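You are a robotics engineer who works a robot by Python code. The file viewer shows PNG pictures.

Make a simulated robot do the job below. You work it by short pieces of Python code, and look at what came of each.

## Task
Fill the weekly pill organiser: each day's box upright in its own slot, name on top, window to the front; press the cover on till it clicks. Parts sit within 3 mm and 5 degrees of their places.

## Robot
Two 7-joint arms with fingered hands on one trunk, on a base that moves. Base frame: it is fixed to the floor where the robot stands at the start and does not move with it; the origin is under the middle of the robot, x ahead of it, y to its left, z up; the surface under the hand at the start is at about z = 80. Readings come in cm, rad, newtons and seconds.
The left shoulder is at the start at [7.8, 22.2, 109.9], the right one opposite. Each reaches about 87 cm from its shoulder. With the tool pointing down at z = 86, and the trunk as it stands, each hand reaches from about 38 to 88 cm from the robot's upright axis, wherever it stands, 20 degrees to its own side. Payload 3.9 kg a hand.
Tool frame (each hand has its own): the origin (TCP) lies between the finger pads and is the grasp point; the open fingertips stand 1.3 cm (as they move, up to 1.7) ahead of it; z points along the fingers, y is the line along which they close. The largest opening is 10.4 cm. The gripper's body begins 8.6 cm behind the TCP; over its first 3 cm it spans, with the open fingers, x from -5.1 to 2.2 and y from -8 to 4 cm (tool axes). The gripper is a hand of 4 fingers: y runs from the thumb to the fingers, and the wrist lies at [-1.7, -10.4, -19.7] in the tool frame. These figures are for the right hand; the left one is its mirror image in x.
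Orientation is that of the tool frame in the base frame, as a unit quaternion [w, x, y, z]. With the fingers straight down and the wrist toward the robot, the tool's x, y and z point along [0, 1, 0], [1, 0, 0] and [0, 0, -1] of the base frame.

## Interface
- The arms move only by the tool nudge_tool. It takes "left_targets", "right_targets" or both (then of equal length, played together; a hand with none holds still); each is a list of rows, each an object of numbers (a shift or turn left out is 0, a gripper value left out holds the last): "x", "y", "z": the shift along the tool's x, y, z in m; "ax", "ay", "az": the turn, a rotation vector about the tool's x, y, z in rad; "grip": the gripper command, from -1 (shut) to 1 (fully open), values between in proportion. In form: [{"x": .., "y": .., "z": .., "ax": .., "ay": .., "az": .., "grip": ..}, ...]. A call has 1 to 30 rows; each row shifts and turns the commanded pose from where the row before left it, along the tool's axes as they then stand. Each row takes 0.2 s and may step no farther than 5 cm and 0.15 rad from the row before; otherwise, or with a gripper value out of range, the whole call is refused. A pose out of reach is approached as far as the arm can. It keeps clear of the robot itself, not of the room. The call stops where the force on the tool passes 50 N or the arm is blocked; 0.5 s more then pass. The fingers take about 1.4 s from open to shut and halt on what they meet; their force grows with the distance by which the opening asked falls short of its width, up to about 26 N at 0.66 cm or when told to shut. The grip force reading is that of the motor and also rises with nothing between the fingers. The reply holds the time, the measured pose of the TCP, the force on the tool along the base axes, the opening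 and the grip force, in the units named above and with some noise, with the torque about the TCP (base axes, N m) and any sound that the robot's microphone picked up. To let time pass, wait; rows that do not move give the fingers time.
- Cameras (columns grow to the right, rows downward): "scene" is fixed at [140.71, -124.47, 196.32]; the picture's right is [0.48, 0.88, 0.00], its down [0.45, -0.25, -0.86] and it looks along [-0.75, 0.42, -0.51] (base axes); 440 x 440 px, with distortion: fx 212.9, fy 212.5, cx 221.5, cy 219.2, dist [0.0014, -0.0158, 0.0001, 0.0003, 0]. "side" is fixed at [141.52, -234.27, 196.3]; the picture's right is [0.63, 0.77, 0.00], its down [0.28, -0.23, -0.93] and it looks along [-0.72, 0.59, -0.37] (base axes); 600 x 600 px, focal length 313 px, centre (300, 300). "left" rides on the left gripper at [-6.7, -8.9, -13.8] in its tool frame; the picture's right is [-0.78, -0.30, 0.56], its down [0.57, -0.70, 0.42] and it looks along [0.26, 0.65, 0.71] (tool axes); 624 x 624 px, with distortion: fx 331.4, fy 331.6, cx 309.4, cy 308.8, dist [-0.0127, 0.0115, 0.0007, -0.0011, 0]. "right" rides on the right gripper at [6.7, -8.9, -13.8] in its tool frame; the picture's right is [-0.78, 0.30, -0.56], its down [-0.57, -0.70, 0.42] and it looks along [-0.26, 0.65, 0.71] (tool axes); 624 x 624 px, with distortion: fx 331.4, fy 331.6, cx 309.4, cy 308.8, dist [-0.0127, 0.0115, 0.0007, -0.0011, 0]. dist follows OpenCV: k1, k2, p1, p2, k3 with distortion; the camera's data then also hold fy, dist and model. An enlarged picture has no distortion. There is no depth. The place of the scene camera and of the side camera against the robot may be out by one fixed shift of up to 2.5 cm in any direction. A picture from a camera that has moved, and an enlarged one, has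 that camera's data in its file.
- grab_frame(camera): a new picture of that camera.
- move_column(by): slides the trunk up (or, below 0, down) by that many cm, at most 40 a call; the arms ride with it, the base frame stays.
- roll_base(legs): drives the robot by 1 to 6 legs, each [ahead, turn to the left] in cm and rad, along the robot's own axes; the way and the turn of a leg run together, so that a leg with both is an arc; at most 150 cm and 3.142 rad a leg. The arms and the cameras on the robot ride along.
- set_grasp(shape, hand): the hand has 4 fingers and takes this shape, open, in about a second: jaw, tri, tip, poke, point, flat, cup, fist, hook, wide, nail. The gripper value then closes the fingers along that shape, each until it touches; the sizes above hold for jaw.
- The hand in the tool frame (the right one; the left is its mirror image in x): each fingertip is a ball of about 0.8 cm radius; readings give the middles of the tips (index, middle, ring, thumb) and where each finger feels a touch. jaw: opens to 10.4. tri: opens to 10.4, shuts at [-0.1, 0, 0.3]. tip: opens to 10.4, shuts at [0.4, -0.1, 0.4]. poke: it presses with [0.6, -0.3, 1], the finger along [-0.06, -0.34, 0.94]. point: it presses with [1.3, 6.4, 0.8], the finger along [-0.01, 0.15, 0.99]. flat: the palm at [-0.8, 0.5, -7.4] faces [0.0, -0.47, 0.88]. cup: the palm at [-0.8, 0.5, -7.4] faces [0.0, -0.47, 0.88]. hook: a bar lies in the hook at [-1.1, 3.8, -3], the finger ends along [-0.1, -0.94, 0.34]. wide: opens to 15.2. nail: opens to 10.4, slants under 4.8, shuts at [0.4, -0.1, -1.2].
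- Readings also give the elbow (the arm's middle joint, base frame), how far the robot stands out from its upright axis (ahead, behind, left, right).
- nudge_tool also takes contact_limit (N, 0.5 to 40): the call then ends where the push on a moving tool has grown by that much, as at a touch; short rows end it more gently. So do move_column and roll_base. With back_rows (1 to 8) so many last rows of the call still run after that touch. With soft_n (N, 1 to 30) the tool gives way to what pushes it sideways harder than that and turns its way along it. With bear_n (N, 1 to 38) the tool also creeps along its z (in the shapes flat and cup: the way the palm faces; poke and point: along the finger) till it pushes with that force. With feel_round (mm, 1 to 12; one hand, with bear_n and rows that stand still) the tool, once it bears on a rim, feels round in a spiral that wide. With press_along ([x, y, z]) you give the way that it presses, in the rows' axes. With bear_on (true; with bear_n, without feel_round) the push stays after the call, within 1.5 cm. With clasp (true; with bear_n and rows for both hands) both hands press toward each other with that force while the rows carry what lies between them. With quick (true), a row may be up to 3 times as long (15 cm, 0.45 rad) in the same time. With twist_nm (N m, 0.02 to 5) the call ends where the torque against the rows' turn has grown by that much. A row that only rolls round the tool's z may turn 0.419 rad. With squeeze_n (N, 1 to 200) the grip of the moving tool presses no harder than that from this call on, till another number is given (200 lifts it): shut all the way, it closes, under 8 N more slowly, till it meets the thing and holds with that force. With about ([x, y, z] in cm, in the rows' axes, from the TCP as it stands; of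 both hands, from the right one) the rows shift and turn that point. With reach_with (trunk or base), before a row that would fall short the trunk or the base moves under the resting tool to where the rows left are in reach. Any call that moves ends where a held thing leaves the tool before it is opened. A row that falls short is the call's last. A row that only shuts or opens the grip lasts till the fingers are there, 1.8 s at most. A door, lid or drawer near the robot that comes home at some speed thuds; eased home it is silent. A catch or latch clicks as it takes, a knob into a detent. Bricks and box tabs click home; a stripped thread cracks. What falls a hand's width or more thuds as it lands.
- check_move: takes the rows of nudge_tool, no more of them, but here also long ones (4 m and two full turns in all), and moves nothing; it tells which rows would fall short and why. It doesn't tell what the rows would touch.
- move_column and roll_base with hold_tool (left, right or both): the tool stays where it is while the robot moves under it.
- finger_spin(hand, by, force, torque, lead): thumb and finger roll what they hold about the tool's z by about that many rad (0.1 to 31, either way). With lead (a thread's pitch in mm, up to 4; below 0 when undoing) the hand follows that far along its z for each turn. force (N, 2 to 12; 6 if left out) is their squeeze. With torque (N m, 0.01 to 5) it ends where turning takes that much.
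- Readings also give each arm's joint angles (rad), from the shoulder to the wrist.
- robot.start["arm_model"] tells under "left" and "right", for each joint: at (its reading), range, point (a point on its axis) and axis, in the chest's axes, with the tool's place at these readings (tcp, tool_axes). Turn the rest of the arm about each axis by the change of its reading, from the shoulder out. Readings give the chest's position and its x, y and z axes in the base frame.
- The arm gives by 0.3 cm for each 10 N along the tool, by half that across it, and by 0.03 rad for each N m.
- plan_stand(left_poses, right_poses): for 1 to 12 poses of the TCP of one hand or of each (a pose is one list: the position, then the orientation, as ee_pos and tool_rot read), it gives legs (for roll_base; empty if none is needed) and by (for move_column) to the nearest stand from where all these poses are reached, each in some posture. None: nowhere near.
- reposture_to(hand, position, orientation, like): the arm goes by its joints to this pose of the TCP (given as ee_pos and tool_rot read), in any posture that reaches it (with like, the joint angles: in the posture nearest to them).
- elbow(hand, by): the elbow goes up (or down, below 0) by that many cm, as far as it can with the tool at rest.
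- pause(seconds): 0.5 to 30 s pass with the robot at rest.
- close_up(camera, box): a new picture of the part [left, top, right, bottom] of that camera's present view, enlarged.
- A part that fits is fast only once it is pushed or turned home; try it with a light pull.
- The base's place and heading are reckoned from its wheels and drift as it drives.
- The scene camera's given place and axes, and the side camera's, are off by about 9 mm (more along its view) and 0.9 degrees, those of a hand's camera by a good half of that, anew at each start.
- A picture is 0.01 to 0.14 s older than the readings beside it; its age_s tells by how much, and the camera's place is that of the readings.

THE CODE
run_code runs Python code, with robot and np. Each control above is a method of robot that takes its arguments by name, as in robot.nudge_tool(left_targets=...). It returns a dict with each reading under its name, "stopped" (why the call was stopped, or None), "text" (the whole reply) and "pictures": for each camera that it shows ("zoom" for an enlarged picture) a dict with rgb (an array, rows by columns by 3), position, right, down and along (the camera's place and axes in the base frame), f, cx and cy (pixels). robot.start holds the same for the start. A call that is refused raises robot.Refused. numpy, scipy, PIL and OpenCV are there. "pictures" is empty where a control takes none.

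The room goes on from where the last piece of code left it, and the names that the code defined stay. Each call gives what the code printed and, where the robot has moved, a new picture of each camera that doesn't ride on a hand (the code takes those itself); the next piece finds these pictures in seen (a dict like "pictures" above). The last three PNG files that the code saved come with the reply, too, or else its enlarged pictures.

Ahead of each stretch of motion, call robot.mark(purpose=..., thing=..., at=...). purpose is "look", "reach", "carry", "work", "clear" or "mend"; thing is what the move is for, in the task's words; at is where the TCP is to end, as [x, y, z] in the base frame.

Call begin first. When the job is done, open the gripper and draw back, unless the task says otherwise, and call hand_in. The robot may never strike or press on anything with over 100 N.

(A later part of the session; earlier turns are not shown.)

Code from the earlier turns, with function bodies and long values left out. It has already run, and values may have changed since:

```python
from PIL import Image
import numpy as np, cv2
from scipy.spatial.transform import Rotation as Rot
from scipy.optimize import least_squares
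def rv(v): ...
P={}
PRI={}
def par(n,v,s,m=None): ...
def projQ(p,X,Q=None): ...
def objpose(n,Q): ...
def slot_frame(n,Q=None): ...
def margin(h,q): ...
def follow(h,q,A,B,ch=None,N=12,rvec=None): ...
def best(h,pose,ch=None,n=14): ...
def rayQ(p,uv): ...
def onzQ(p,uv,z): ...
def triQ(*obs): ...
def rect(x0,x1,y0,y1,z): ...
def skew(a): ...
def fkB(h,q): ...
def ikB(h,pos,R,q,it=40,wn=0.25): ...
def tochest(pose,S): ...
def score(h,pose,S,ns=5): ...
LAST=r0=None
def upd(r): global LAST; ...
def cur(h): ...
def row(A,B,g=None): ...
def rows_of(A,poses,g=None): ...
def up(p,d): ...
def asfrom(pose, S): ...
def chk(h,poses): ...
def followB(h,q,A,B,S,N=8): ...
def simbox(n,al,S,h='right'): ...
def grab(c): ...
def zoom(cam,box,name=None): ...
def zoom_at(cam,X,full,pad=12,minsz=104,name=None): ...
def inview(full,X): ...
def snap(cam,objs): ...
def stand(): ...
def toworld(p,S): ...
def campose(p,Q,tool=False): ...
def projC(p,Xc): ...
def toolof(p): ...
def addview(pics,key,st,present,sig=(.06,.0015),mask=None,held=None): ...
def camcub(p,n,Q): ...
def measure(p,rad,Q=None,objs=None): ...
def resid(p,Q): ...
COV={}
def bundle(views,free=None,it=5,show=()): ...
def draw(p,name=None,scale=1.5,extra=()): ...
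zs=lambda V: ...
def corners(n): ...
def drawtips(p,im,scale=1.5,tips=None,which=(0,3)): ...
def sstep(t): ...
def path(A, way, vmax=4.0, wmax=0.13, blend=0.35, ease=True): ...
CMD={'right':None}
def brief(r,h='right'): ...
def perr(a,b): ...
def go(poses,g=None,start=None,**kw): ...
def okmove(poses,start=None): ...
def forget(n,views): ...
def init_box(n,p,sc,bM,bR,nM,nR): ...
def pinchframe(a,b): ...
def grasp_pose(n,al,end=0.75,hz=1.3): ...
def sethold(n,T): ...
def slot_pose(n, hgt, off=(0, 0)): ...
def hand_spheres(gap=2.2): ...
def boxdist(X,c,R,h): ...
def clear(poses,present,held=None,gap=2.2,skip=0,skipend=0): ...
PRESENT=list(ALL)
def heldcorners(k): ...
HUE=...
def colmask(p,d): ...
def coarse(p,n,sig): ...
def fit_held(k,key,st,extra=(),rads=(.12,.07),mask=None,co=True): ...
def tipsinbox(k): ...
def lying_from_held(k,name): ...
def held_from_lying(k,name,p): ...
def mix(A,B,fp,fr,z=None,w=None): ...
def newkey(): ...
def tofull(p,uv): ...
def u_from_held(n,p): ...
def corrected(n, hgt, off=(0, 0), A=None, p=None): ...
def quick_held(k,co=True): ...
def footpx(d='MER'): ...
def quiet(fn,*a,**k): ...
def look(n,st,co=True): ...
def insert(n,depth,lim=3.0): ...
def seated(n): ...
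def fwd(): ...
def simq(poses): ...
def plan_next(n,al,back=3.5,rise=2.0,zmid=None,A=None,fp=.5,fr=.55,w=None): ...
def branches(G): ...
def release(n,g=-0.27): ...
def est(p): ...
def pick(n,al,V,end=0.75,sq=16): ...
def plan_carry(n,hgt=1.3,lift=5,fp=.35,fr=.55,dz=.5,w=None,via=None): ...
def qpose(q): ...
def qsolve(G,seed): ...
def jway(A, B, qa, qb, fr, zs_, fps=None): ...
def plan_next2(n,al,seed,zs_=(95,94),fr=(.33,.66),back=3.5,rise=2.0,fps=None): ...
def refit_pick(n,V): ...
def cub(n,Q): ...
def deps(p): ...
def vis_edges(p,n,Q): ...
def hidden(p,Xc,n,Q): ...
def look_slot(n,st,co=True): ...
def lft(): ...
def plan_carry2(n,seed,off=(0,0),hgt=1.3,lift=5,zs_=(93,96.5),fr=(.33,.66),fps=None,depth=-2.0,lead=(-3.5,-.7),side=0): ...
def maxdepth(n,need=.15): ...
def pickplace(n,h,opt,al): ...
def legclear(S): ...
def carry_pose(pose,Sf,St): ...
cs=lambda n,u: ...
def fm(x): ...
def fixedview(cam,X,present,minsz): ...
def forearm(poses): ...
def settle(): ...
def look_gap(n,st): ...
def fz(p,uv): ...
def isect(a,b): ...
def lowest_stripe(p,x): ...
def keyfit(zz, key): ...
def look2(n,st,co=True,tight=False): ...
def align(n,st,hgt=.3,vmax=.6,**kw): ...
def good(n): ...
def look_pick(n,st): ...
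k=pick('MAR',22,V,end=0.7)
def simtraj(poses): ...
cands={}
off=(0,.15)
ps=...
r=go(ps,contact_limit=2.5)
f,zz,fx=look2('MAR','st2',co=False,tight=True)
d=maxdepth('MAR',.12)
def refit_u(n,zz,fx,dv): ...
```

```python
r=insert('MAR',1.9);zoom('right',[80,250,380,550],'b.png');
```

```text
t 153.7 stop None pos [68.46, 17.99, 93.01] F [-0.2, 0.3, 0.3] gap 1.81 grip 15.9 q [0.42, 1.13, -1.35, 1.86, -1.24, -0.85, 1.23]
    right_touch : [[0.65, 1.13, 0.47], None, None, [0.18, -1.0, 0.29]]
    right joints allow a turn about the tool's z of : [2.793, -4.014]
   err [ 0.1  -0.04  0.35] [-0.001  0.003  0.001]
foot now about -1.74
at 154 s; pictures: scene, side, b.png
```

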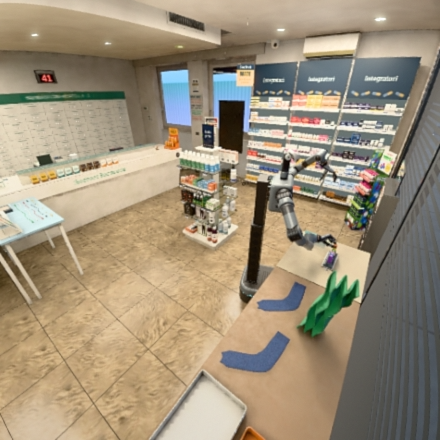

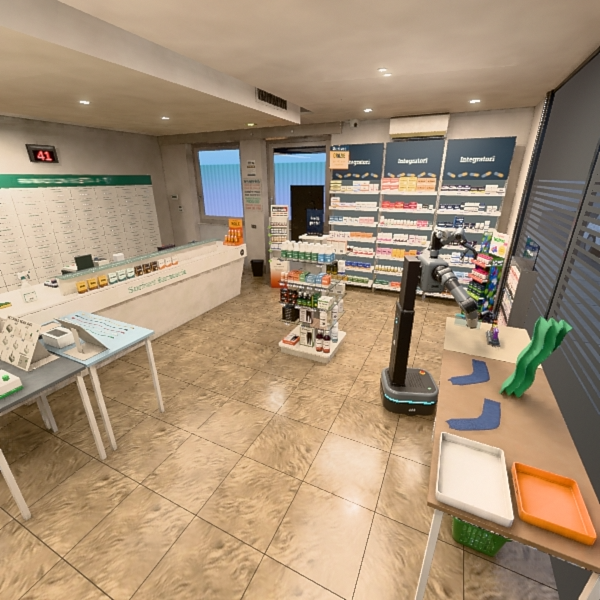

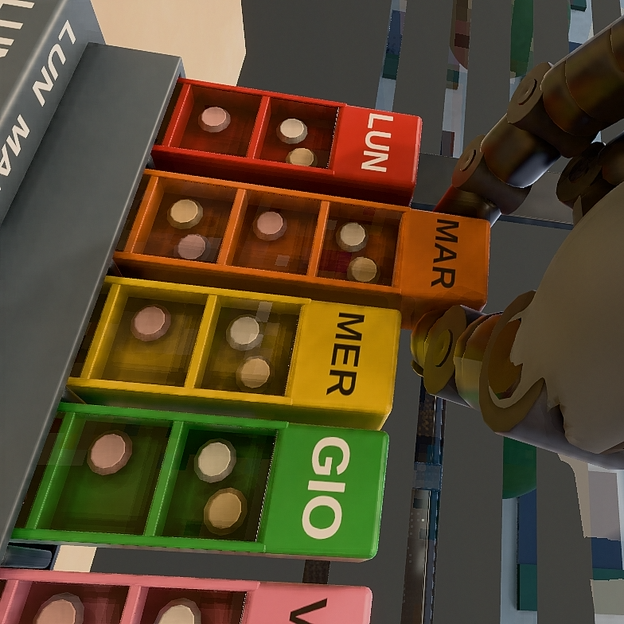

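```python
r=release('MAR',-0.48);zoom('right',[80,200,400,520],'a.png');seated('MAR')
def cover_grasp(depth=2.6,sgn=1):
    c,R,h=cub('cov',P);y=R[:,0]*sgn;z=np.array([0,0,-1.]);Rt=np.c_[np.cross(y,z),y,z]
    return c+[0,0,h[2]-depth]-Rt@np.array([-.3,0,.3]),Rt
G=cover_grasp();print(G[0],G[1]);branches(G)
c,R,h=cub('cov',P);o,Ro=objpose('org',P);dR=Ro@R.T;GP=(o+[0,0,P['stp'][2]+h[2]]+dR@(G[0]-c),dR@G[1]);print(GP[0]);branches(GP)
A=CMD['right'];pre=up(G,7.5);W1=(A[0]-fwd()*1+[0,0,3.5],A[1])
ps=path(A,[W1,mix(W1,pre,.55,.55,z=98.5),pre],vmax=3.5,wmax=.135,blend=.45);print(len(ps));clear(ps,PRESENT,gap=3,skip=1)
rest=path(pre,[G,up(G,12.5),up(GP,10),GP]);okmove(ps+rest);Qs,E,M=simtraj(ps+rest);print(M.min(),E.max());print(np.round(Qs[::4],2));forearm(ps+rest)
```

```text
t 155.2 stop None pos [68.46, 18.0, 93.04] F [-0.1, 0.5, -0.4] gap 2.57 grip 0.1 q [0.42, 1.13, -1.35, 1.86, -1.24, -0.85, 1.23]
    left_mean force : [-0.07, -0.2, 0.04]
    right_mean force : [0.21, 0.0, -0.29]
    right joints allow a turn about the tool's z of : [2.793, -4.014]
[47.485 21.14  86.639] [[-0.93  -0.367  0.   ]
 [-0.367  0.93   0.   ]
 [-0.     0.    -1.   ]]
    [ 0.51  0.84 -1.25  2.13  0.58 -0.81  0.24] err 0.0 m 0.38 elbow [ 64. -21. 112.]
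    [ 0.14  0.52 -0.6   1.86 -2.32  1.08  2.6 ] err 0.0 m 0.4 elbow [ 54. -22. 104.]
[70.504 13.841 89.275]
    [ 0.38  1.03 -1.03  2.08  0.17 -1.3   1.58] err 0.0 m 0.44 elbow [ 64. -26. 115.]
    [-0.19 -0.22  0.14  2.15 -2.84  1.24  2.98] err 18.54 m 0.02 elbow [ 35. -15. 101.]
11
clear: {}
check: every row is in reach
0.06647805960597708 1.9238098953699173e-10
[[ 0.41  1.15 -1.34  1.92 -1.21 -0.86  1.18]
 [ 0.56  1.23 -1.38  2.32 -0.42 -0.8   0.76]
 [ 0.84  1.11 -1.47  2.37  0.38 -0.78  0.6 ]
 [ 0.83  0.96 -1.54  2.17  0.53 -0.66  0.53]
 [ 0.98  1.11 -1.44  2.4   0.73 -0.79  0.6 ]
 [ 0.82  1.25 -1.33  2.45  0.5  -0.93  1.02]
 [ 0.73  1.3  -1.23  2.42  0.41 -1.14  1.39]
 [ 0.69  1.28 -1.17  2.3   0.43 -1.35  1.68]]
forearm clear 9
at 155 s; pictures: scene, side, a.png
```

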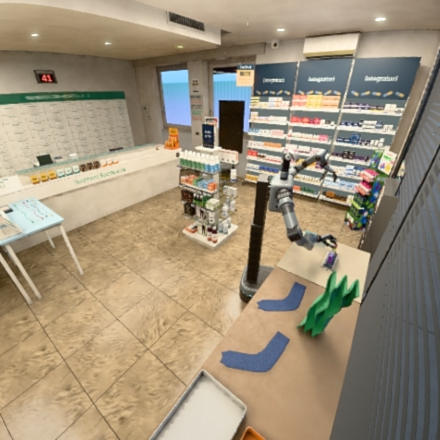

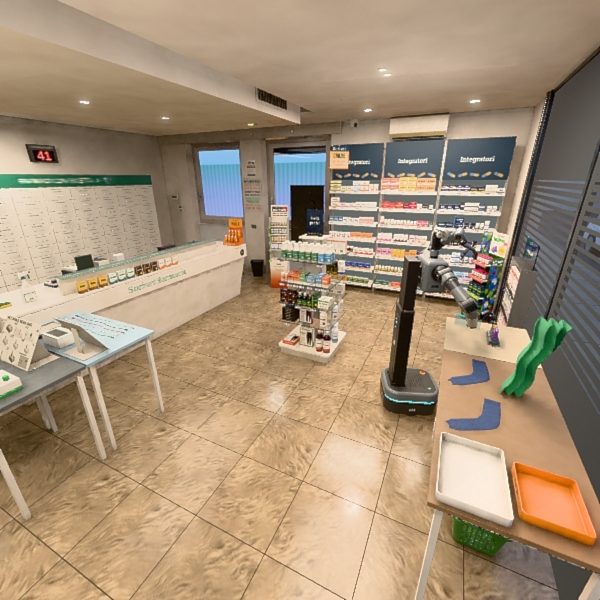

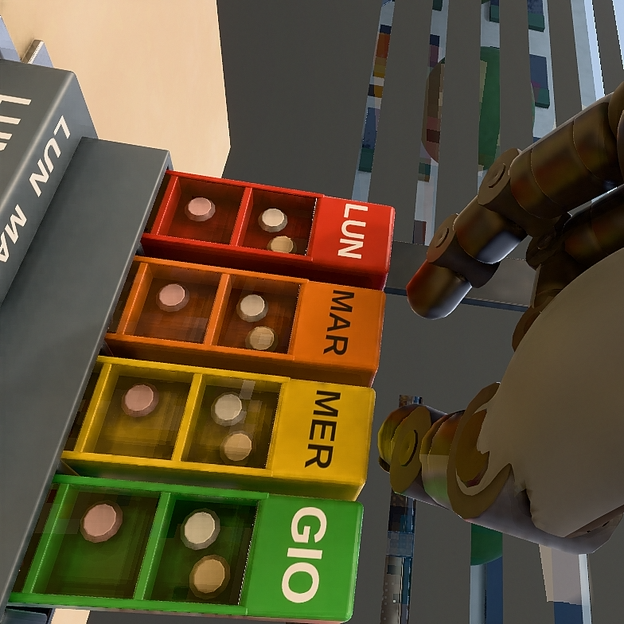

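```python
robot.mark(purpose='clear',thing='MAR box',at=(cur('right')[0]+[0,0,9]).tolist())
r=upd(robot.move_column(by=9));brief(r);CMD['right']=None;print(r['chest position'])
A=cur('right');pre=up(G,7.0)
ps=path(A,[mix(A,pre,.6,.65,z=99.5),pre],vmax=3.5,wmax=.135,blend=.45);print(len(ps));m=clear(ps,PRESENT,gap=10)
rest=path(pre,[G,up(G,12.5),up(GP,10),GP]);ok=okmove(ps+rest);Qs,E,M=simtraj(ps+rest);print(M.min(),E.max())
if ok and m>1.5:
    robot.mark(purpose='reach',thing='cover',at=G[0].tolist())
    r=go(ps,g=np.linspace(-.3,1,len(ps)))
    r=upd(robot.set_grasp(shape='jaw',hand='right'));brief(r);print(r['right_fingertips'])
    V8=snap('right',['cov']);f=V8['full'];f['present']=PRESENT;draw(f,'a.png',1.5)
    l=grab('left');l['present']=PRESENT;draw(l,'b.png',1.0)
```

```text
t 156.8 stop None pos [68.51, 18.1, 101.84] F [0.3, 0.3, 0.2] gap 2.71 grip 0.0 q [0.42, 1.13, -1.36, 1.86, -1.23, -0.85, 1.23]
[19.6, -6.36, 138.32]
10
clear: {}
check: every row is in reach
0.26921090430845274 9.291867664966734e-11
t 159.3 stop None pos [47.45, 21.18, 93.42] F [0.4, 0.1, -0.2] gap 9.38 grip 0.1 q [0.88, 0.91, -1.69, 2.05, 0.4, -0.54, 0.68]
    right joints allow a turn about the tool's z of : [2.269, -0.698]
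   err [-0.04  0.04 -0.22] [ 0.    -0.002 -0.004]
t 160.3 stop None pos [47.47, 21.19, 93.44] F [0.2, -0.3, 0.4] gap 9.16 grip 0.1 q [0.88, 0.91, -1.69, 2.05, 0.39, -0.54, 0.68]
[[1.15, 5.34, 0.43], [-1.07, 5.42, 0.36], [-3.43, 5.52, 0.2], [0.01, -6.04, 0.12]]
at 162 s; pictures: scene, side, a.png, b.png
```

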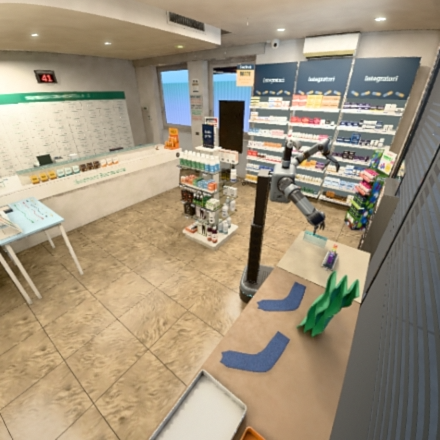

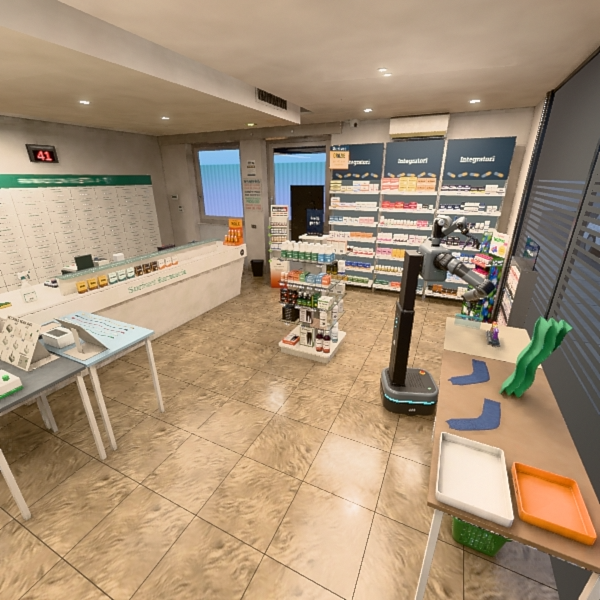

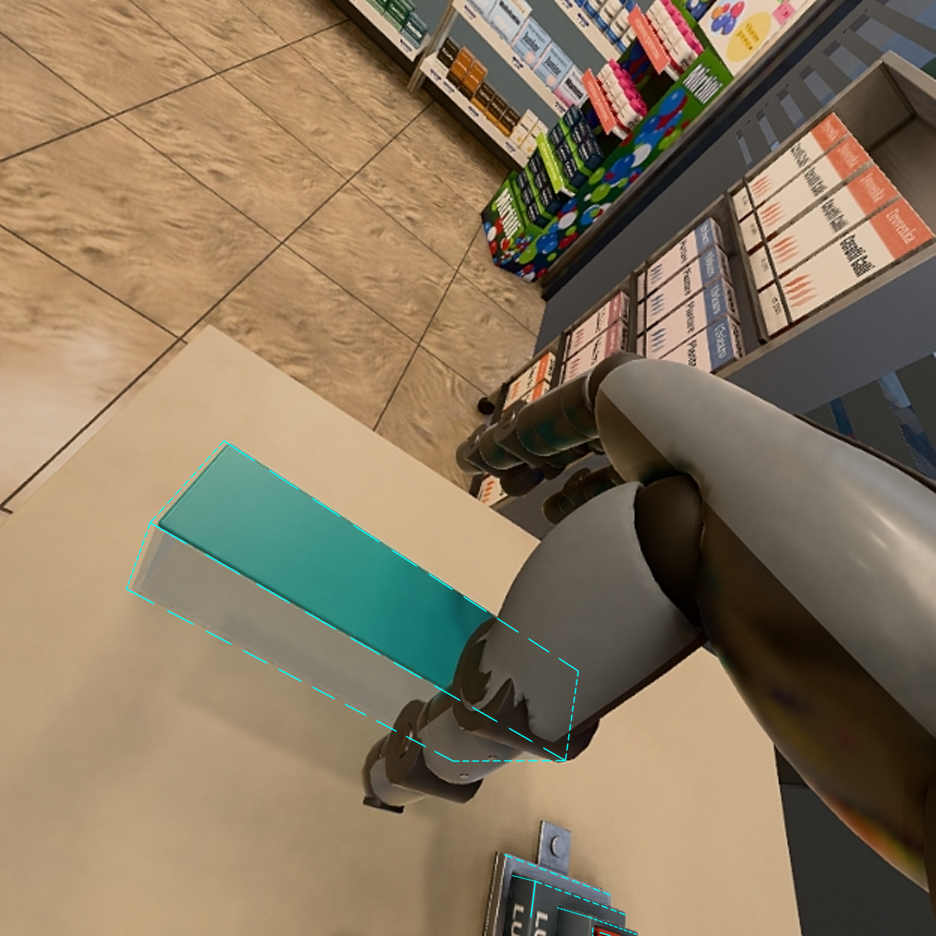

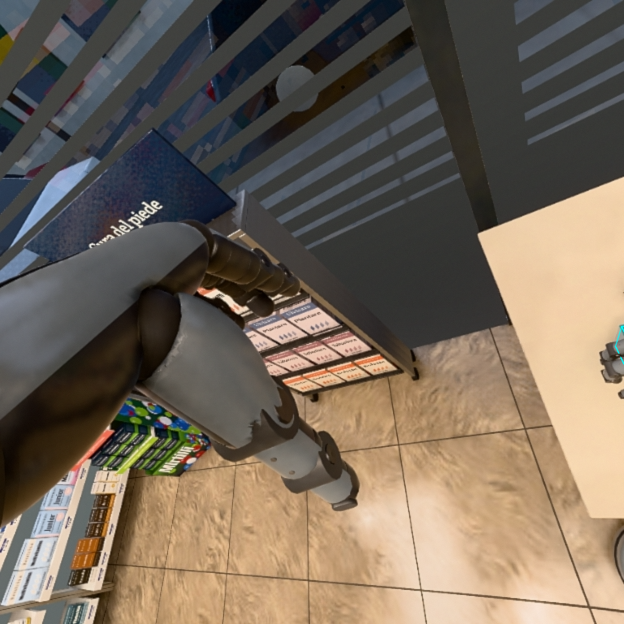

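```python
z1=zoom('right',[70,285,200,415],'a.png');z2=zoom('right',[60,250,340,530]);z3=zoom('scene',[300,222,340,262],'c.png')
addview([z1,z2],'k80','st2',PRESENT);draw(z1,'b.png',1.5);
```

```text
at 165 s; pictures: a.png, c.png, b.png
```

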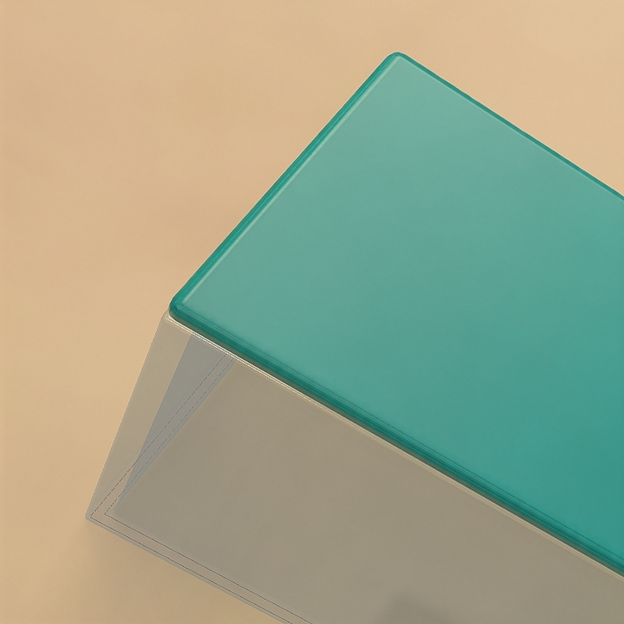

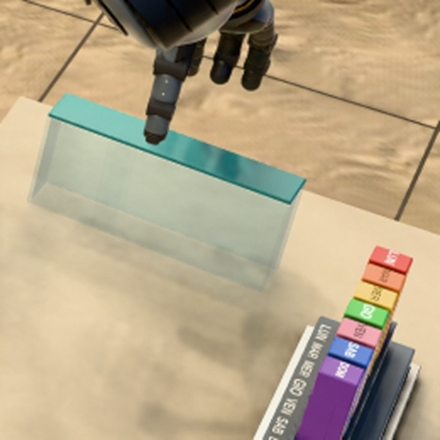

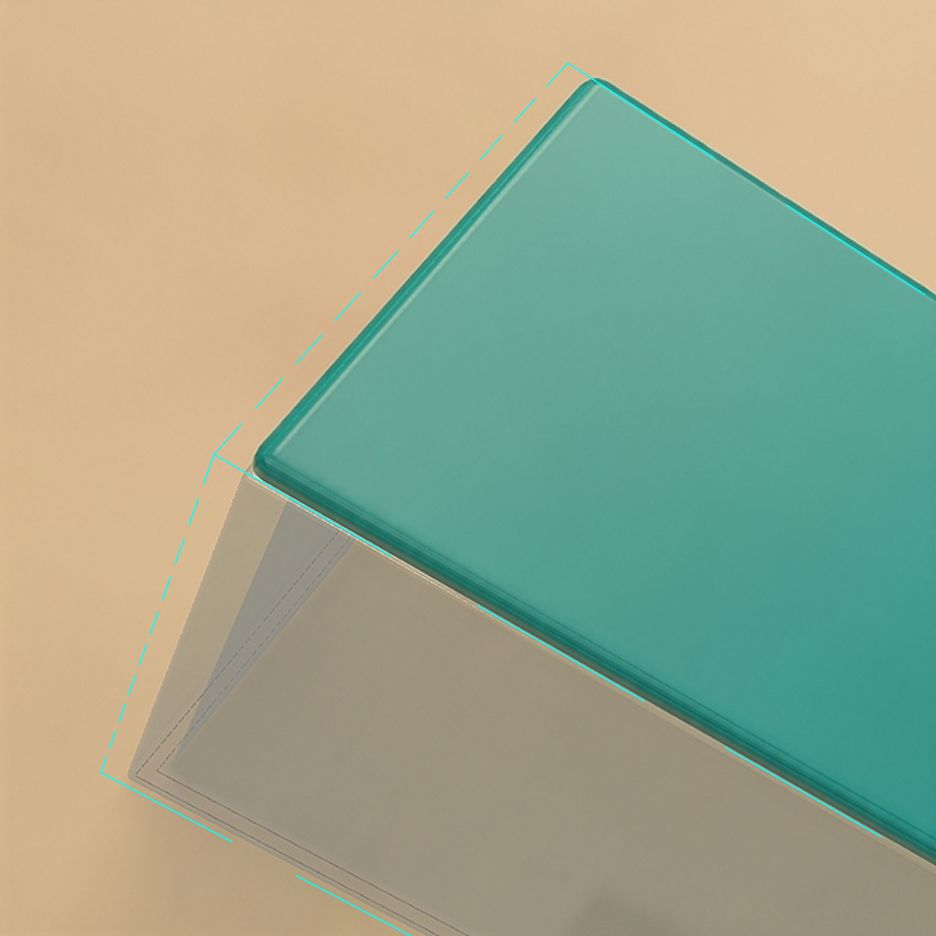

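```python
old=P['cov'].copy();R=objpose('cov',P)[1];P['cov'][:2]-=R[:2,1]*.25
for rad in(.15,.08):
    for p in(z1,z2): measure(p,rad,objs=['cov'])
    bundle([z1,z2],free=['cov','k80'],it=3,show=['cov','k80'])
draw(z1,'b.png',1.0)
G=cover_grasp();E=est(z1);A=((E[0]*2+CMD['right'][0])/3,CMD['right'][1]);ps=path(A,[G],vmax=1.6)
robot.mark(purpose='reach',thing='cover',at=G[0].tolist())
r=go(ps,g=np.linspace(.8,.25,len(ps)),start=A);print(r['right_fingertips'])
if not r['stopped']:
    r=upd(robot.nudge_tool(right_targets=[{'grip':-1}],squeeze_n=20));brief(r);print(r['right_fingertips']);TP=LAST['t']
    k=sethold('cov',G);PRESENT.remove('cov');f=grab('right');f.update(present=PRESENT+[k],tool=toolof(f));draw(f,'a.png',1.5)
```

```text
n 83 median |r| 0.14
  cov [47.916, 21.371, 1.947] +- [0.063, 0.065, 0.003]
  k80 [-0.0, -0.0, -0.002, -0.001, 0.0, -0.0] +- [0.06, 0.06, 0.048, 0.001, 0.001, 0.001]
n 88 median |r| 0.13
  cov [47.916, 21.37, 1.947] +- [0.063, 0.065, 0.003]
  k80 [-0.0, -0.0, -0.002, -0.001, 0.0, -0.0] +- [0.06, 0.06, 0.047, 0.001, 0.001, 0.001]
t 167.1 stop None pos [47.55, 21.42, 86.77] F [-0.7, 0.5, 0.7] gap 6.3 grip 0.2 q [0.75, 0.79, -1.68, 1.83, 0.31, -0.45, 0.65]
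    right joints allow a turn about the tool's z of : [2.269, -3.142]
   err [-0.09  0.16  0.13] [ 0.002 -0.002 -0.004]
[[1.02, 3.93, 0.4], [-1.07, 4.08, 0.38], [-3.29, 3.95, -0.05], [0.05, -4.03, 0.25]]
t 169.1 stop None pos [47.57, 21.4, 86.74] F [1.2, 0.2, -0.3] gap 3.4 grip 19.9 q [0.75, 0.79, -1.68, 1.83, 0.31, -0.45, 0.65]
    left_mean force : [-0.05, -0.04, 0.11]
    right_mean force : [0.17, 0.12, 0.1]
    right_touch : [[0.93, 1.89, 0.39], [-1.07, 1.89, 0.39], [-3.08, 1.87, -0.06], [0.0, -2.22, 0.39]]
    right joints allow a turn about the tool's z of : [2.269, -3.142]
[[0.84, 2.44, 0.37], [-1.04, 2.38, 0.42], [-3.12, 2.32, 0.06], [0.0, -2.74, 0.28]]
at 169 s; pictures: scene, side, b.png, a.png
```

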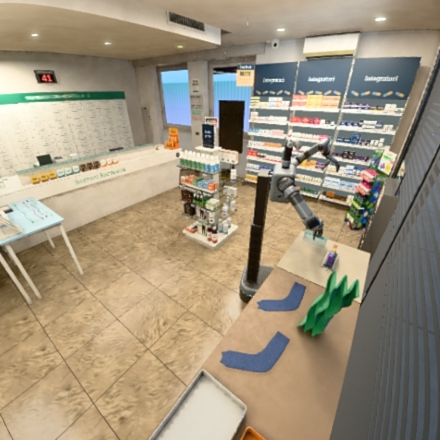

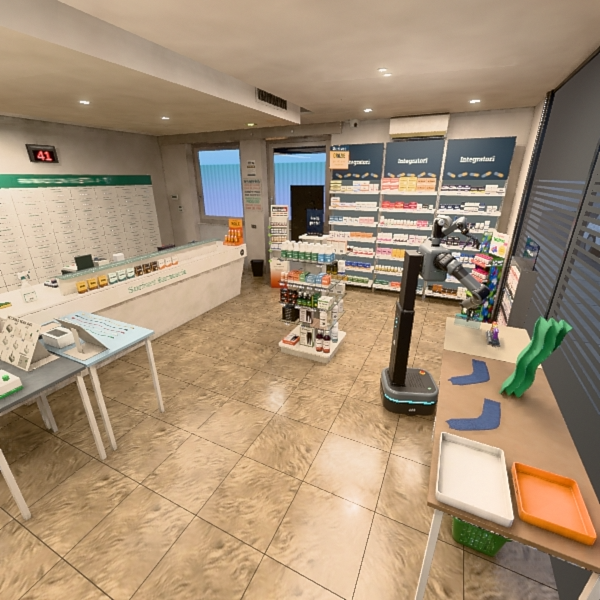

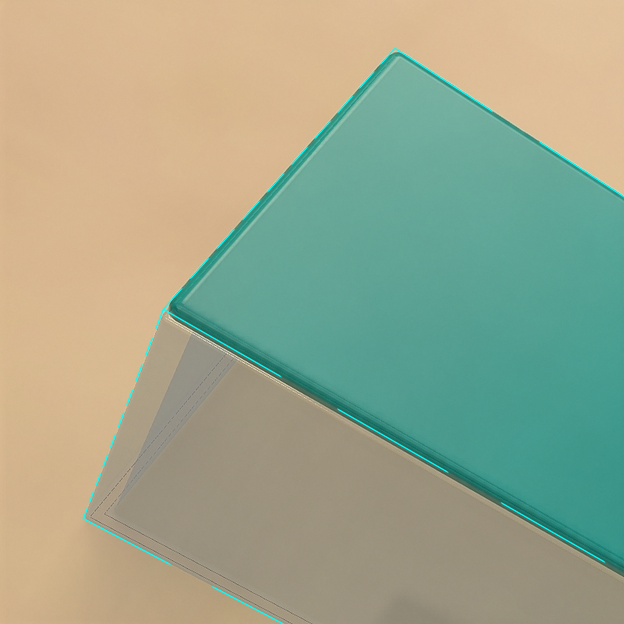

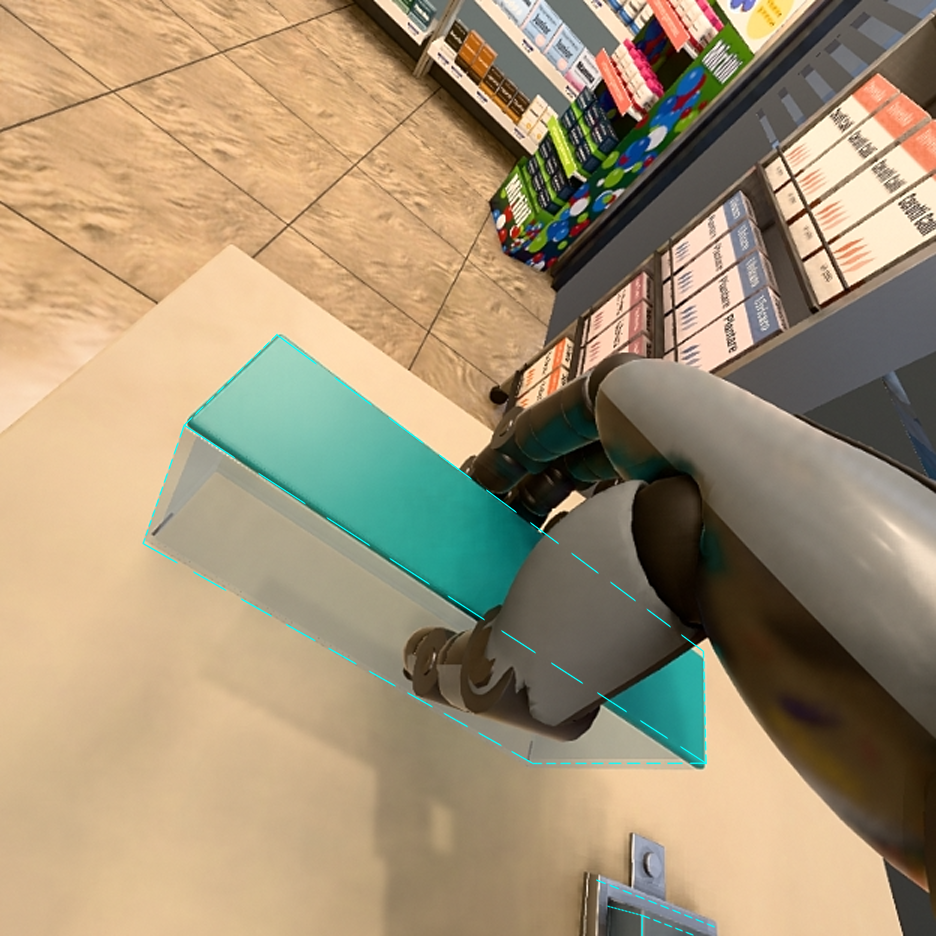

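```python
_cub3=cub
def cub(n,Q):
    if n=='c_cov':
        o,R=objpose('org',Q);v=Q[n];Rb=R@rv(v[3:]);h=Q['cvd']/2;return o+R@v[:3]+Rb[:,2]*h[2],Rb,h
    return _cub3(n,Q)
def cover_pose(z):
    o,Ro=objpose('org',P);hc,hR,h=cub('h_cov',P);Rt=Ro@hR.T;return o+[0,0,z+h[2]]-Rt@hc,Rt
def clear_cov(poses,skip=0):
    c,R,h=cub('h_cov',P);g=np.array([(a,b,-1) for a in(-1,0,1) for b in np.linspace(-1,1,21)]);B=c+(g*h)@R.T
    return min(boxdist(T+B@Rt.T,*cub(n,P)).min() for T,Rt in poses[skip:] for n in PRESENT if n[:2]!='s_')
A=CMD['right'];B=cover_pose(12.2);print(B[0],np.round(B[1],2))
ps=path(A,[up(A,10),mix(A,B,.35,.45,z=B[0][2]+1.2),B],vmax=2.2,wmax=.085,blend=.45);m=clear_cov(ps);print(len(ps),m)
dn=path(B,[cover_pose(2.6)]);ok=okmove(ps+dn);Qs,E,M=simtraj(ps+dn);print(M.min(),E.max())
if ok and m>1.0:
    robot.mark(purpose='carry',thing='cover',at=cover_pose(2.64)[0].tolist())
    r=go(ps);settle();print(LAST['right_fingertips'])
    f=grab('right');f.update(present=PRESENT+[k],tool=toolof(f));draw(f,'a.png',1.5);zoom('scene',[308,230,348,270],'b.png')
```

```text
[70.504 13.841 98.839] [[-0.42  0.91  0.  ]
 [ 0.91  0.42  0.  ]
 [ 0.    0.   -1.  ]]
24 1.2434881213145275
check: every row is in reach
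0.26045532755607104 2.6685867411931585e-11
t 174.2 stop None pos [70.44, 13.79, 99.1] F [0.3, 0.4, -0.3] gap 3.38 grip 20.0 q [0.57, 1.15, -1.23, 2.12, 0.24, -1.25, 1.73]
    right_touch : [[0.85, 1.89, 0.46], [-1.11, 1.94, 0.43], [-3.14, 1.7, 0.06], [0.04, -2.18, 0.33]]
    right joints allow a turn about the tool's z of : [1.396, -1.222]
   err [-0.06 -0.05  0.26] [ 0.001  0.002 -0.001]
[[0.84, 2.44, 0.37], [-1.04, 2.38, 0.42], [-3.12, 2.32, 0.06], [0.0, -2.74, 0.28]]
at 177 s; pictures: scene, side, a.png, b.png
```

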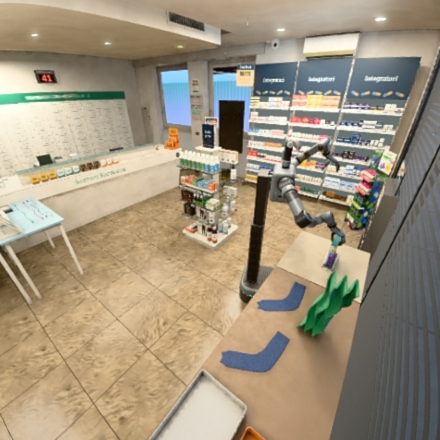

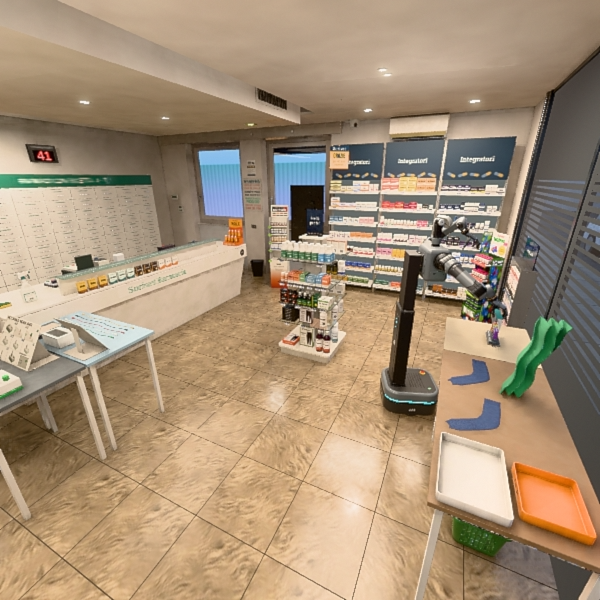

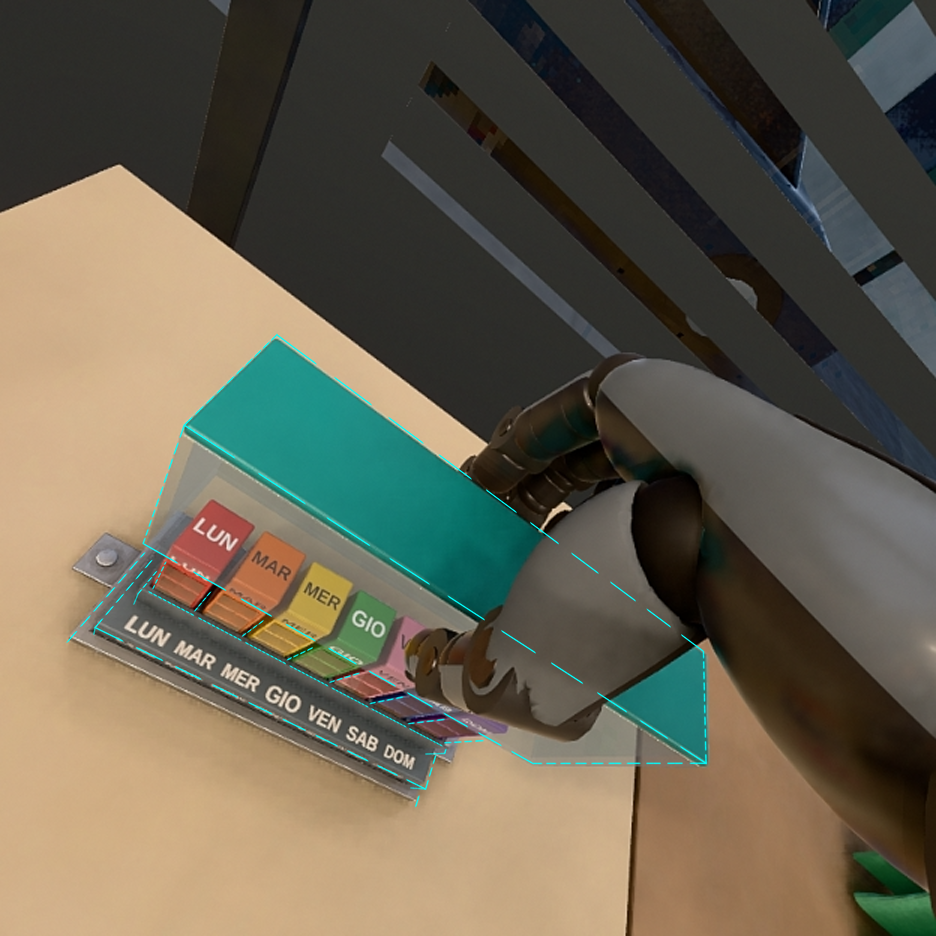

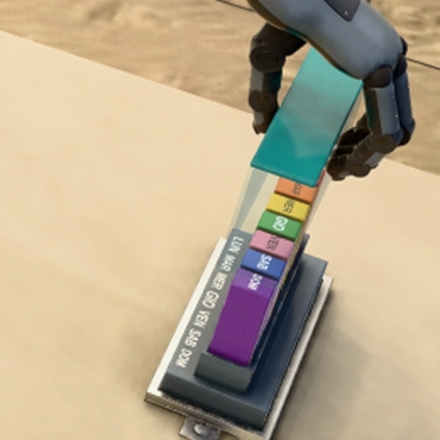

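```python
_cub4=cub
def cub(n,Q):
    if n in('h_lid','c_lid'):
        c,R,h=_cub4(n[:2]+'cov',Q);return c+R[:,2]*(h[2]-.15),R,np.array([h[0],h[1],.15])
    return _cub4(n,Q)
HM4=np.zeros((624,624),np.uint8)
cv2.fillPoly(HM4,[np.array([(300,312),(318,272),(400,228),(450,230),(624,310),(624,624),(590,600),(500,510),(465,428),(408,468),(392,500),(335,488),(278,470),(262,445),(272,412),(318,398),(335,372),(358,352)])],1)
def c_from_held(p):
    c,R,h=camcub(p,'h_cov',P);o,Rc=campose(p,P);c=o+Rc@c;R=Rc@R;o,Ro=objpose('org',P)
    return np.r_[Ro.T@(c-R[:,2]*h[2]-o),Rot.from_matrix(Ro.T@R).as_rotvec()]
def look_cov(fit_hold=True):
    key=newkey();f=grab('right');Xc=heldcorners('h_cov');L=np.array([-1,-1,1,1,-1,-1,1,1])
    zc=[zoom('right',[80,205,260,385]),zoom('right',[340,400,490,550]),zoom('right',[80,200,400,520])]
    Xs=corners('plt');Xb=corners('blk');sel=lambda X,s:X[(X-objpose('org',P)[0])@lft()*s>0]
    zo=[zoom_at('right',np.r_[sel(Xs,s),sel(Xb,s)],f,pad=14) for s in(1,-1)]+[zoom_at('right',np.r_[Xs,Xb],f,pad=8)]
    addview(zc+zo,key,'st2',PRESENT,mask=HM4,held='h_lid',sig=(.2,.003));fixed=[m for m in PRESENT if m[:2]!='u_']
    keyfit(zo,key)
    for rad in(.08,.06):
        for p in zo: measure(p,rad,objs=fixed)
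        quiet(bundle,zo,free=[key],it=3)
    if fit_hold:
        for p in zc: p['present']=['h_cov']
        for rad in(.2,.1,.06):
            for p in zc: measure(p,rad)
            quiet(bundle,zc,free=['h_cov'],it=3)
    par('c_cov',c_from_held(zo[0]),[1,1,1,.1,.1,.1]);print('rim fwd,left,height',np.round(P['c_cov'][:3],2),'tilt',np.round(P['c_cov'][3:],3),'hold',np.round(P['h_cov']-PRI['h_cov'][0],3),np.round(COV['h_cov'],3),'key',np.round(P[key],3),np.round(COV[key],3))
    return f,zc,zo
f,zc,zo=look_cov()
Image.fromarray(np.hstack([draw(zc[0],scale=1.2),draw(zc[1],scale=1.2)])).save('a.png');Image.fromarray(np.hstack([draw(zo[0],scale=1.2),draw(zo[1],scale=1.2)])).save('b.png')
```

```text
rim fwd,left,height [-0.04 -0.17 12.47] tilt [-0.01  -0.006 -0.014] hold [-0.058 -0.068 -0.009 -0.012 -0.006 -0.005] [0.007 0.013 0.021 0.003 0.003 0.002] key [ 0.042 -0.115  0.057  0.001 -0.001 -0.   ] [0.04  0.041 0.034 0.002 0.003 0.001]
at 177 s; pictures: a.png, b.png
```

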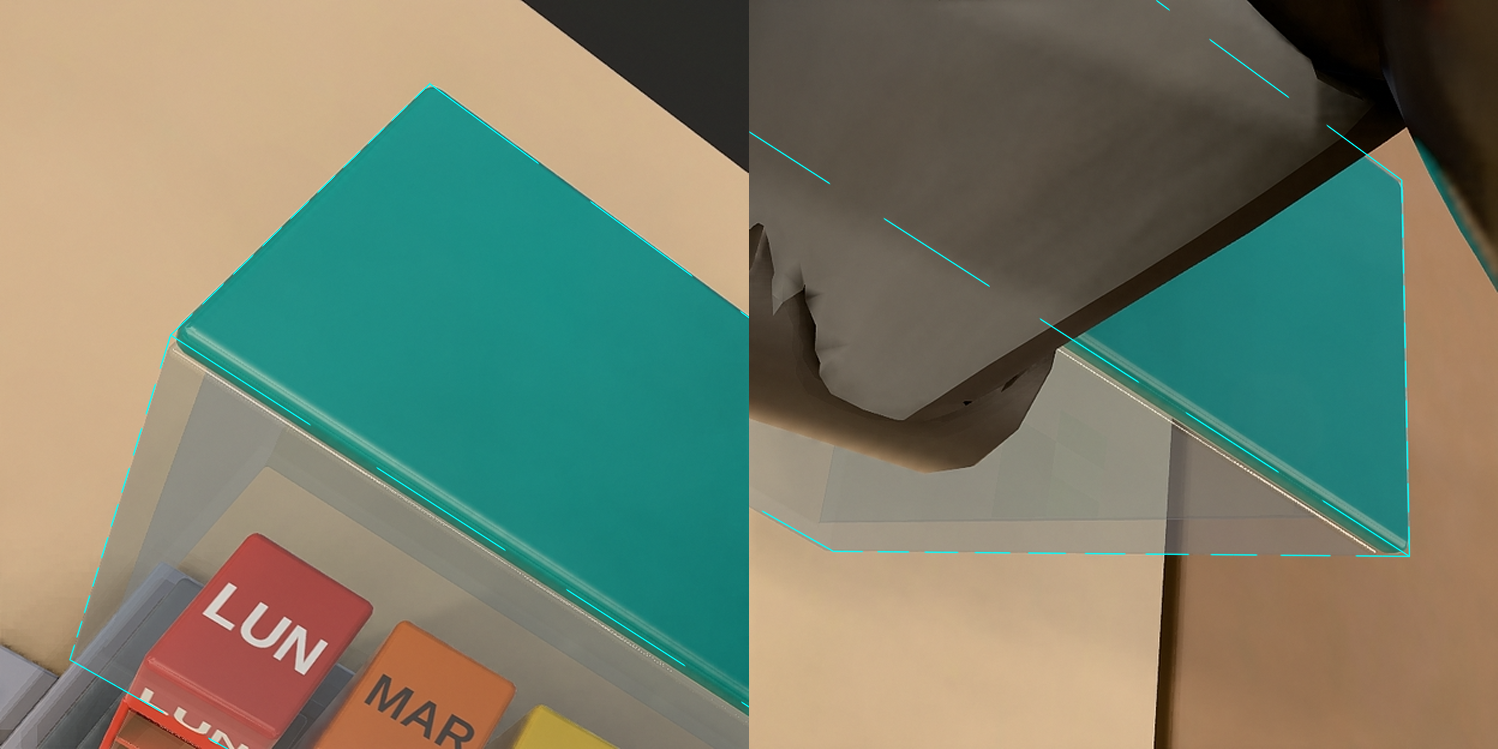

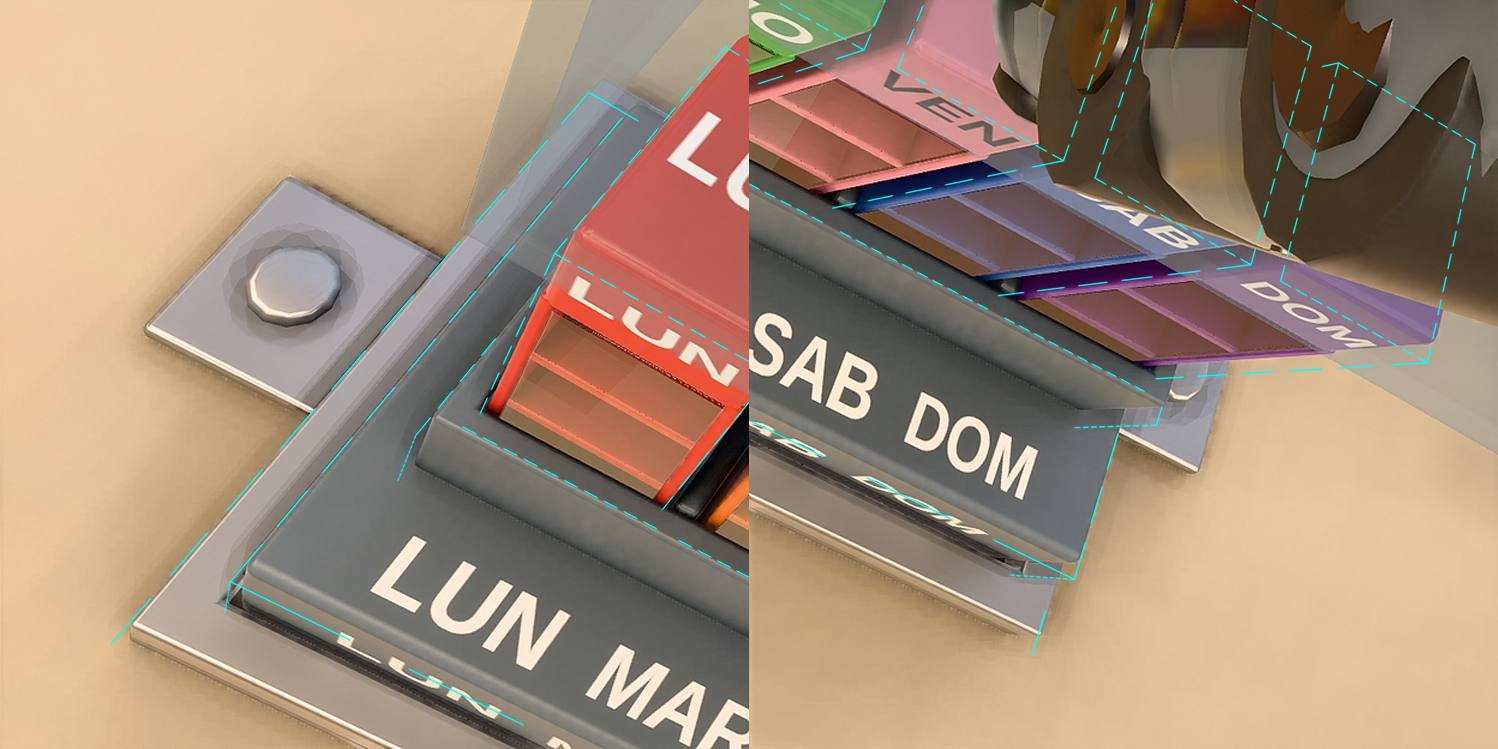

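```python
def keyman(key,man):
    def fm(x):
        Q=dict(P);Q[key]=x;return np.r_[np.concatenate([(projQ(p,X,Q)[0]-((np.array(uv)+.5)/sc-.5))/3 for p,X,uv,sc in man]),x/PRI[key][1]]
    s=least_squares(fm,P[key]);P[key]=s.x;print('corner fit',np.round(s.x,3),np.round(s.fun[:-6],1))
key=zo[0]['key']
keyman(key,[(zo[0],cs('stp',(-1,1,1)),(250,571),1.2),(zo[0],cs('blk',(-1,1,1)),(436,414),1.2),(zo[0],cs('blk',(-1,1,-1)),(417,463),1.2),(zo[0],cs('plt',(-1,1,1)),(131,627),1.2),(zo[0],cs('plt',(1,1,1)),(606,81),1.2),(zo[1],cs('stp',(-1,-1,1)),(329,563),1.2),(zo[1],cs('blk',(-1,-1,-1)),(336,408),1.2),(zo[1],cs('plt',(-1,-1,1)),(291,634),1.2)])
fixed=[m for m in PRESENT if m[:2]!='u_']
for rad in(.07,.05):
    for p in zo: measure(p,rad,objs=fixed)
    quiet(bundle,zo,free=[key],it=3)
par('c_cov',c_from_held(zo[0]),[1,1,1,.1,.1,.1]);print(np.round(P['c_cov'],3),np.round(P[key],3))
Image.fromarray(np.hstack([draw(zo[0],scale=1.2),draw(zo[1],scale=1.2)])).save('b.png')
def fixed_cov():
    X=np.r_[corners('c_cov'),corners('stp')];fx=[fixedview('scene',X,PRESENT+['c_lid'],36),fixedview('side',X,PRESENT+['c_lid'],40)]
    for p in fx:
        for rad in(.4,.25): measure(p,rad,objs=fixed);quiet(bundle,[p],free=[p['key']],it=2)
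    return fx
fx=fixed_cov();Image.fromarray(np.hstack([draw(fx[0],scale=1.8,extra=['c_cov']),draw(fx[1],scale=1.32,extra=['c_cov'])])).save('c.png')
```

```text
corner fit [-0.179 -0.145  0.064 -0.001  0.    -0.001] [ 0.3 -1.9 -0.2  1.5 -0.1  0.4  0.3 -0.2 -0.7 -0.2  1.2 -0.7 -0.7  0.6 -0.1  0.7]
[-0.275 -0.167 12.382 -0.01  -0.004 -0.015] [-0.16  -0.2   -0.029 -0.     0.001 -0.   ]
at 177 s; pictures: b.png, c.png
```

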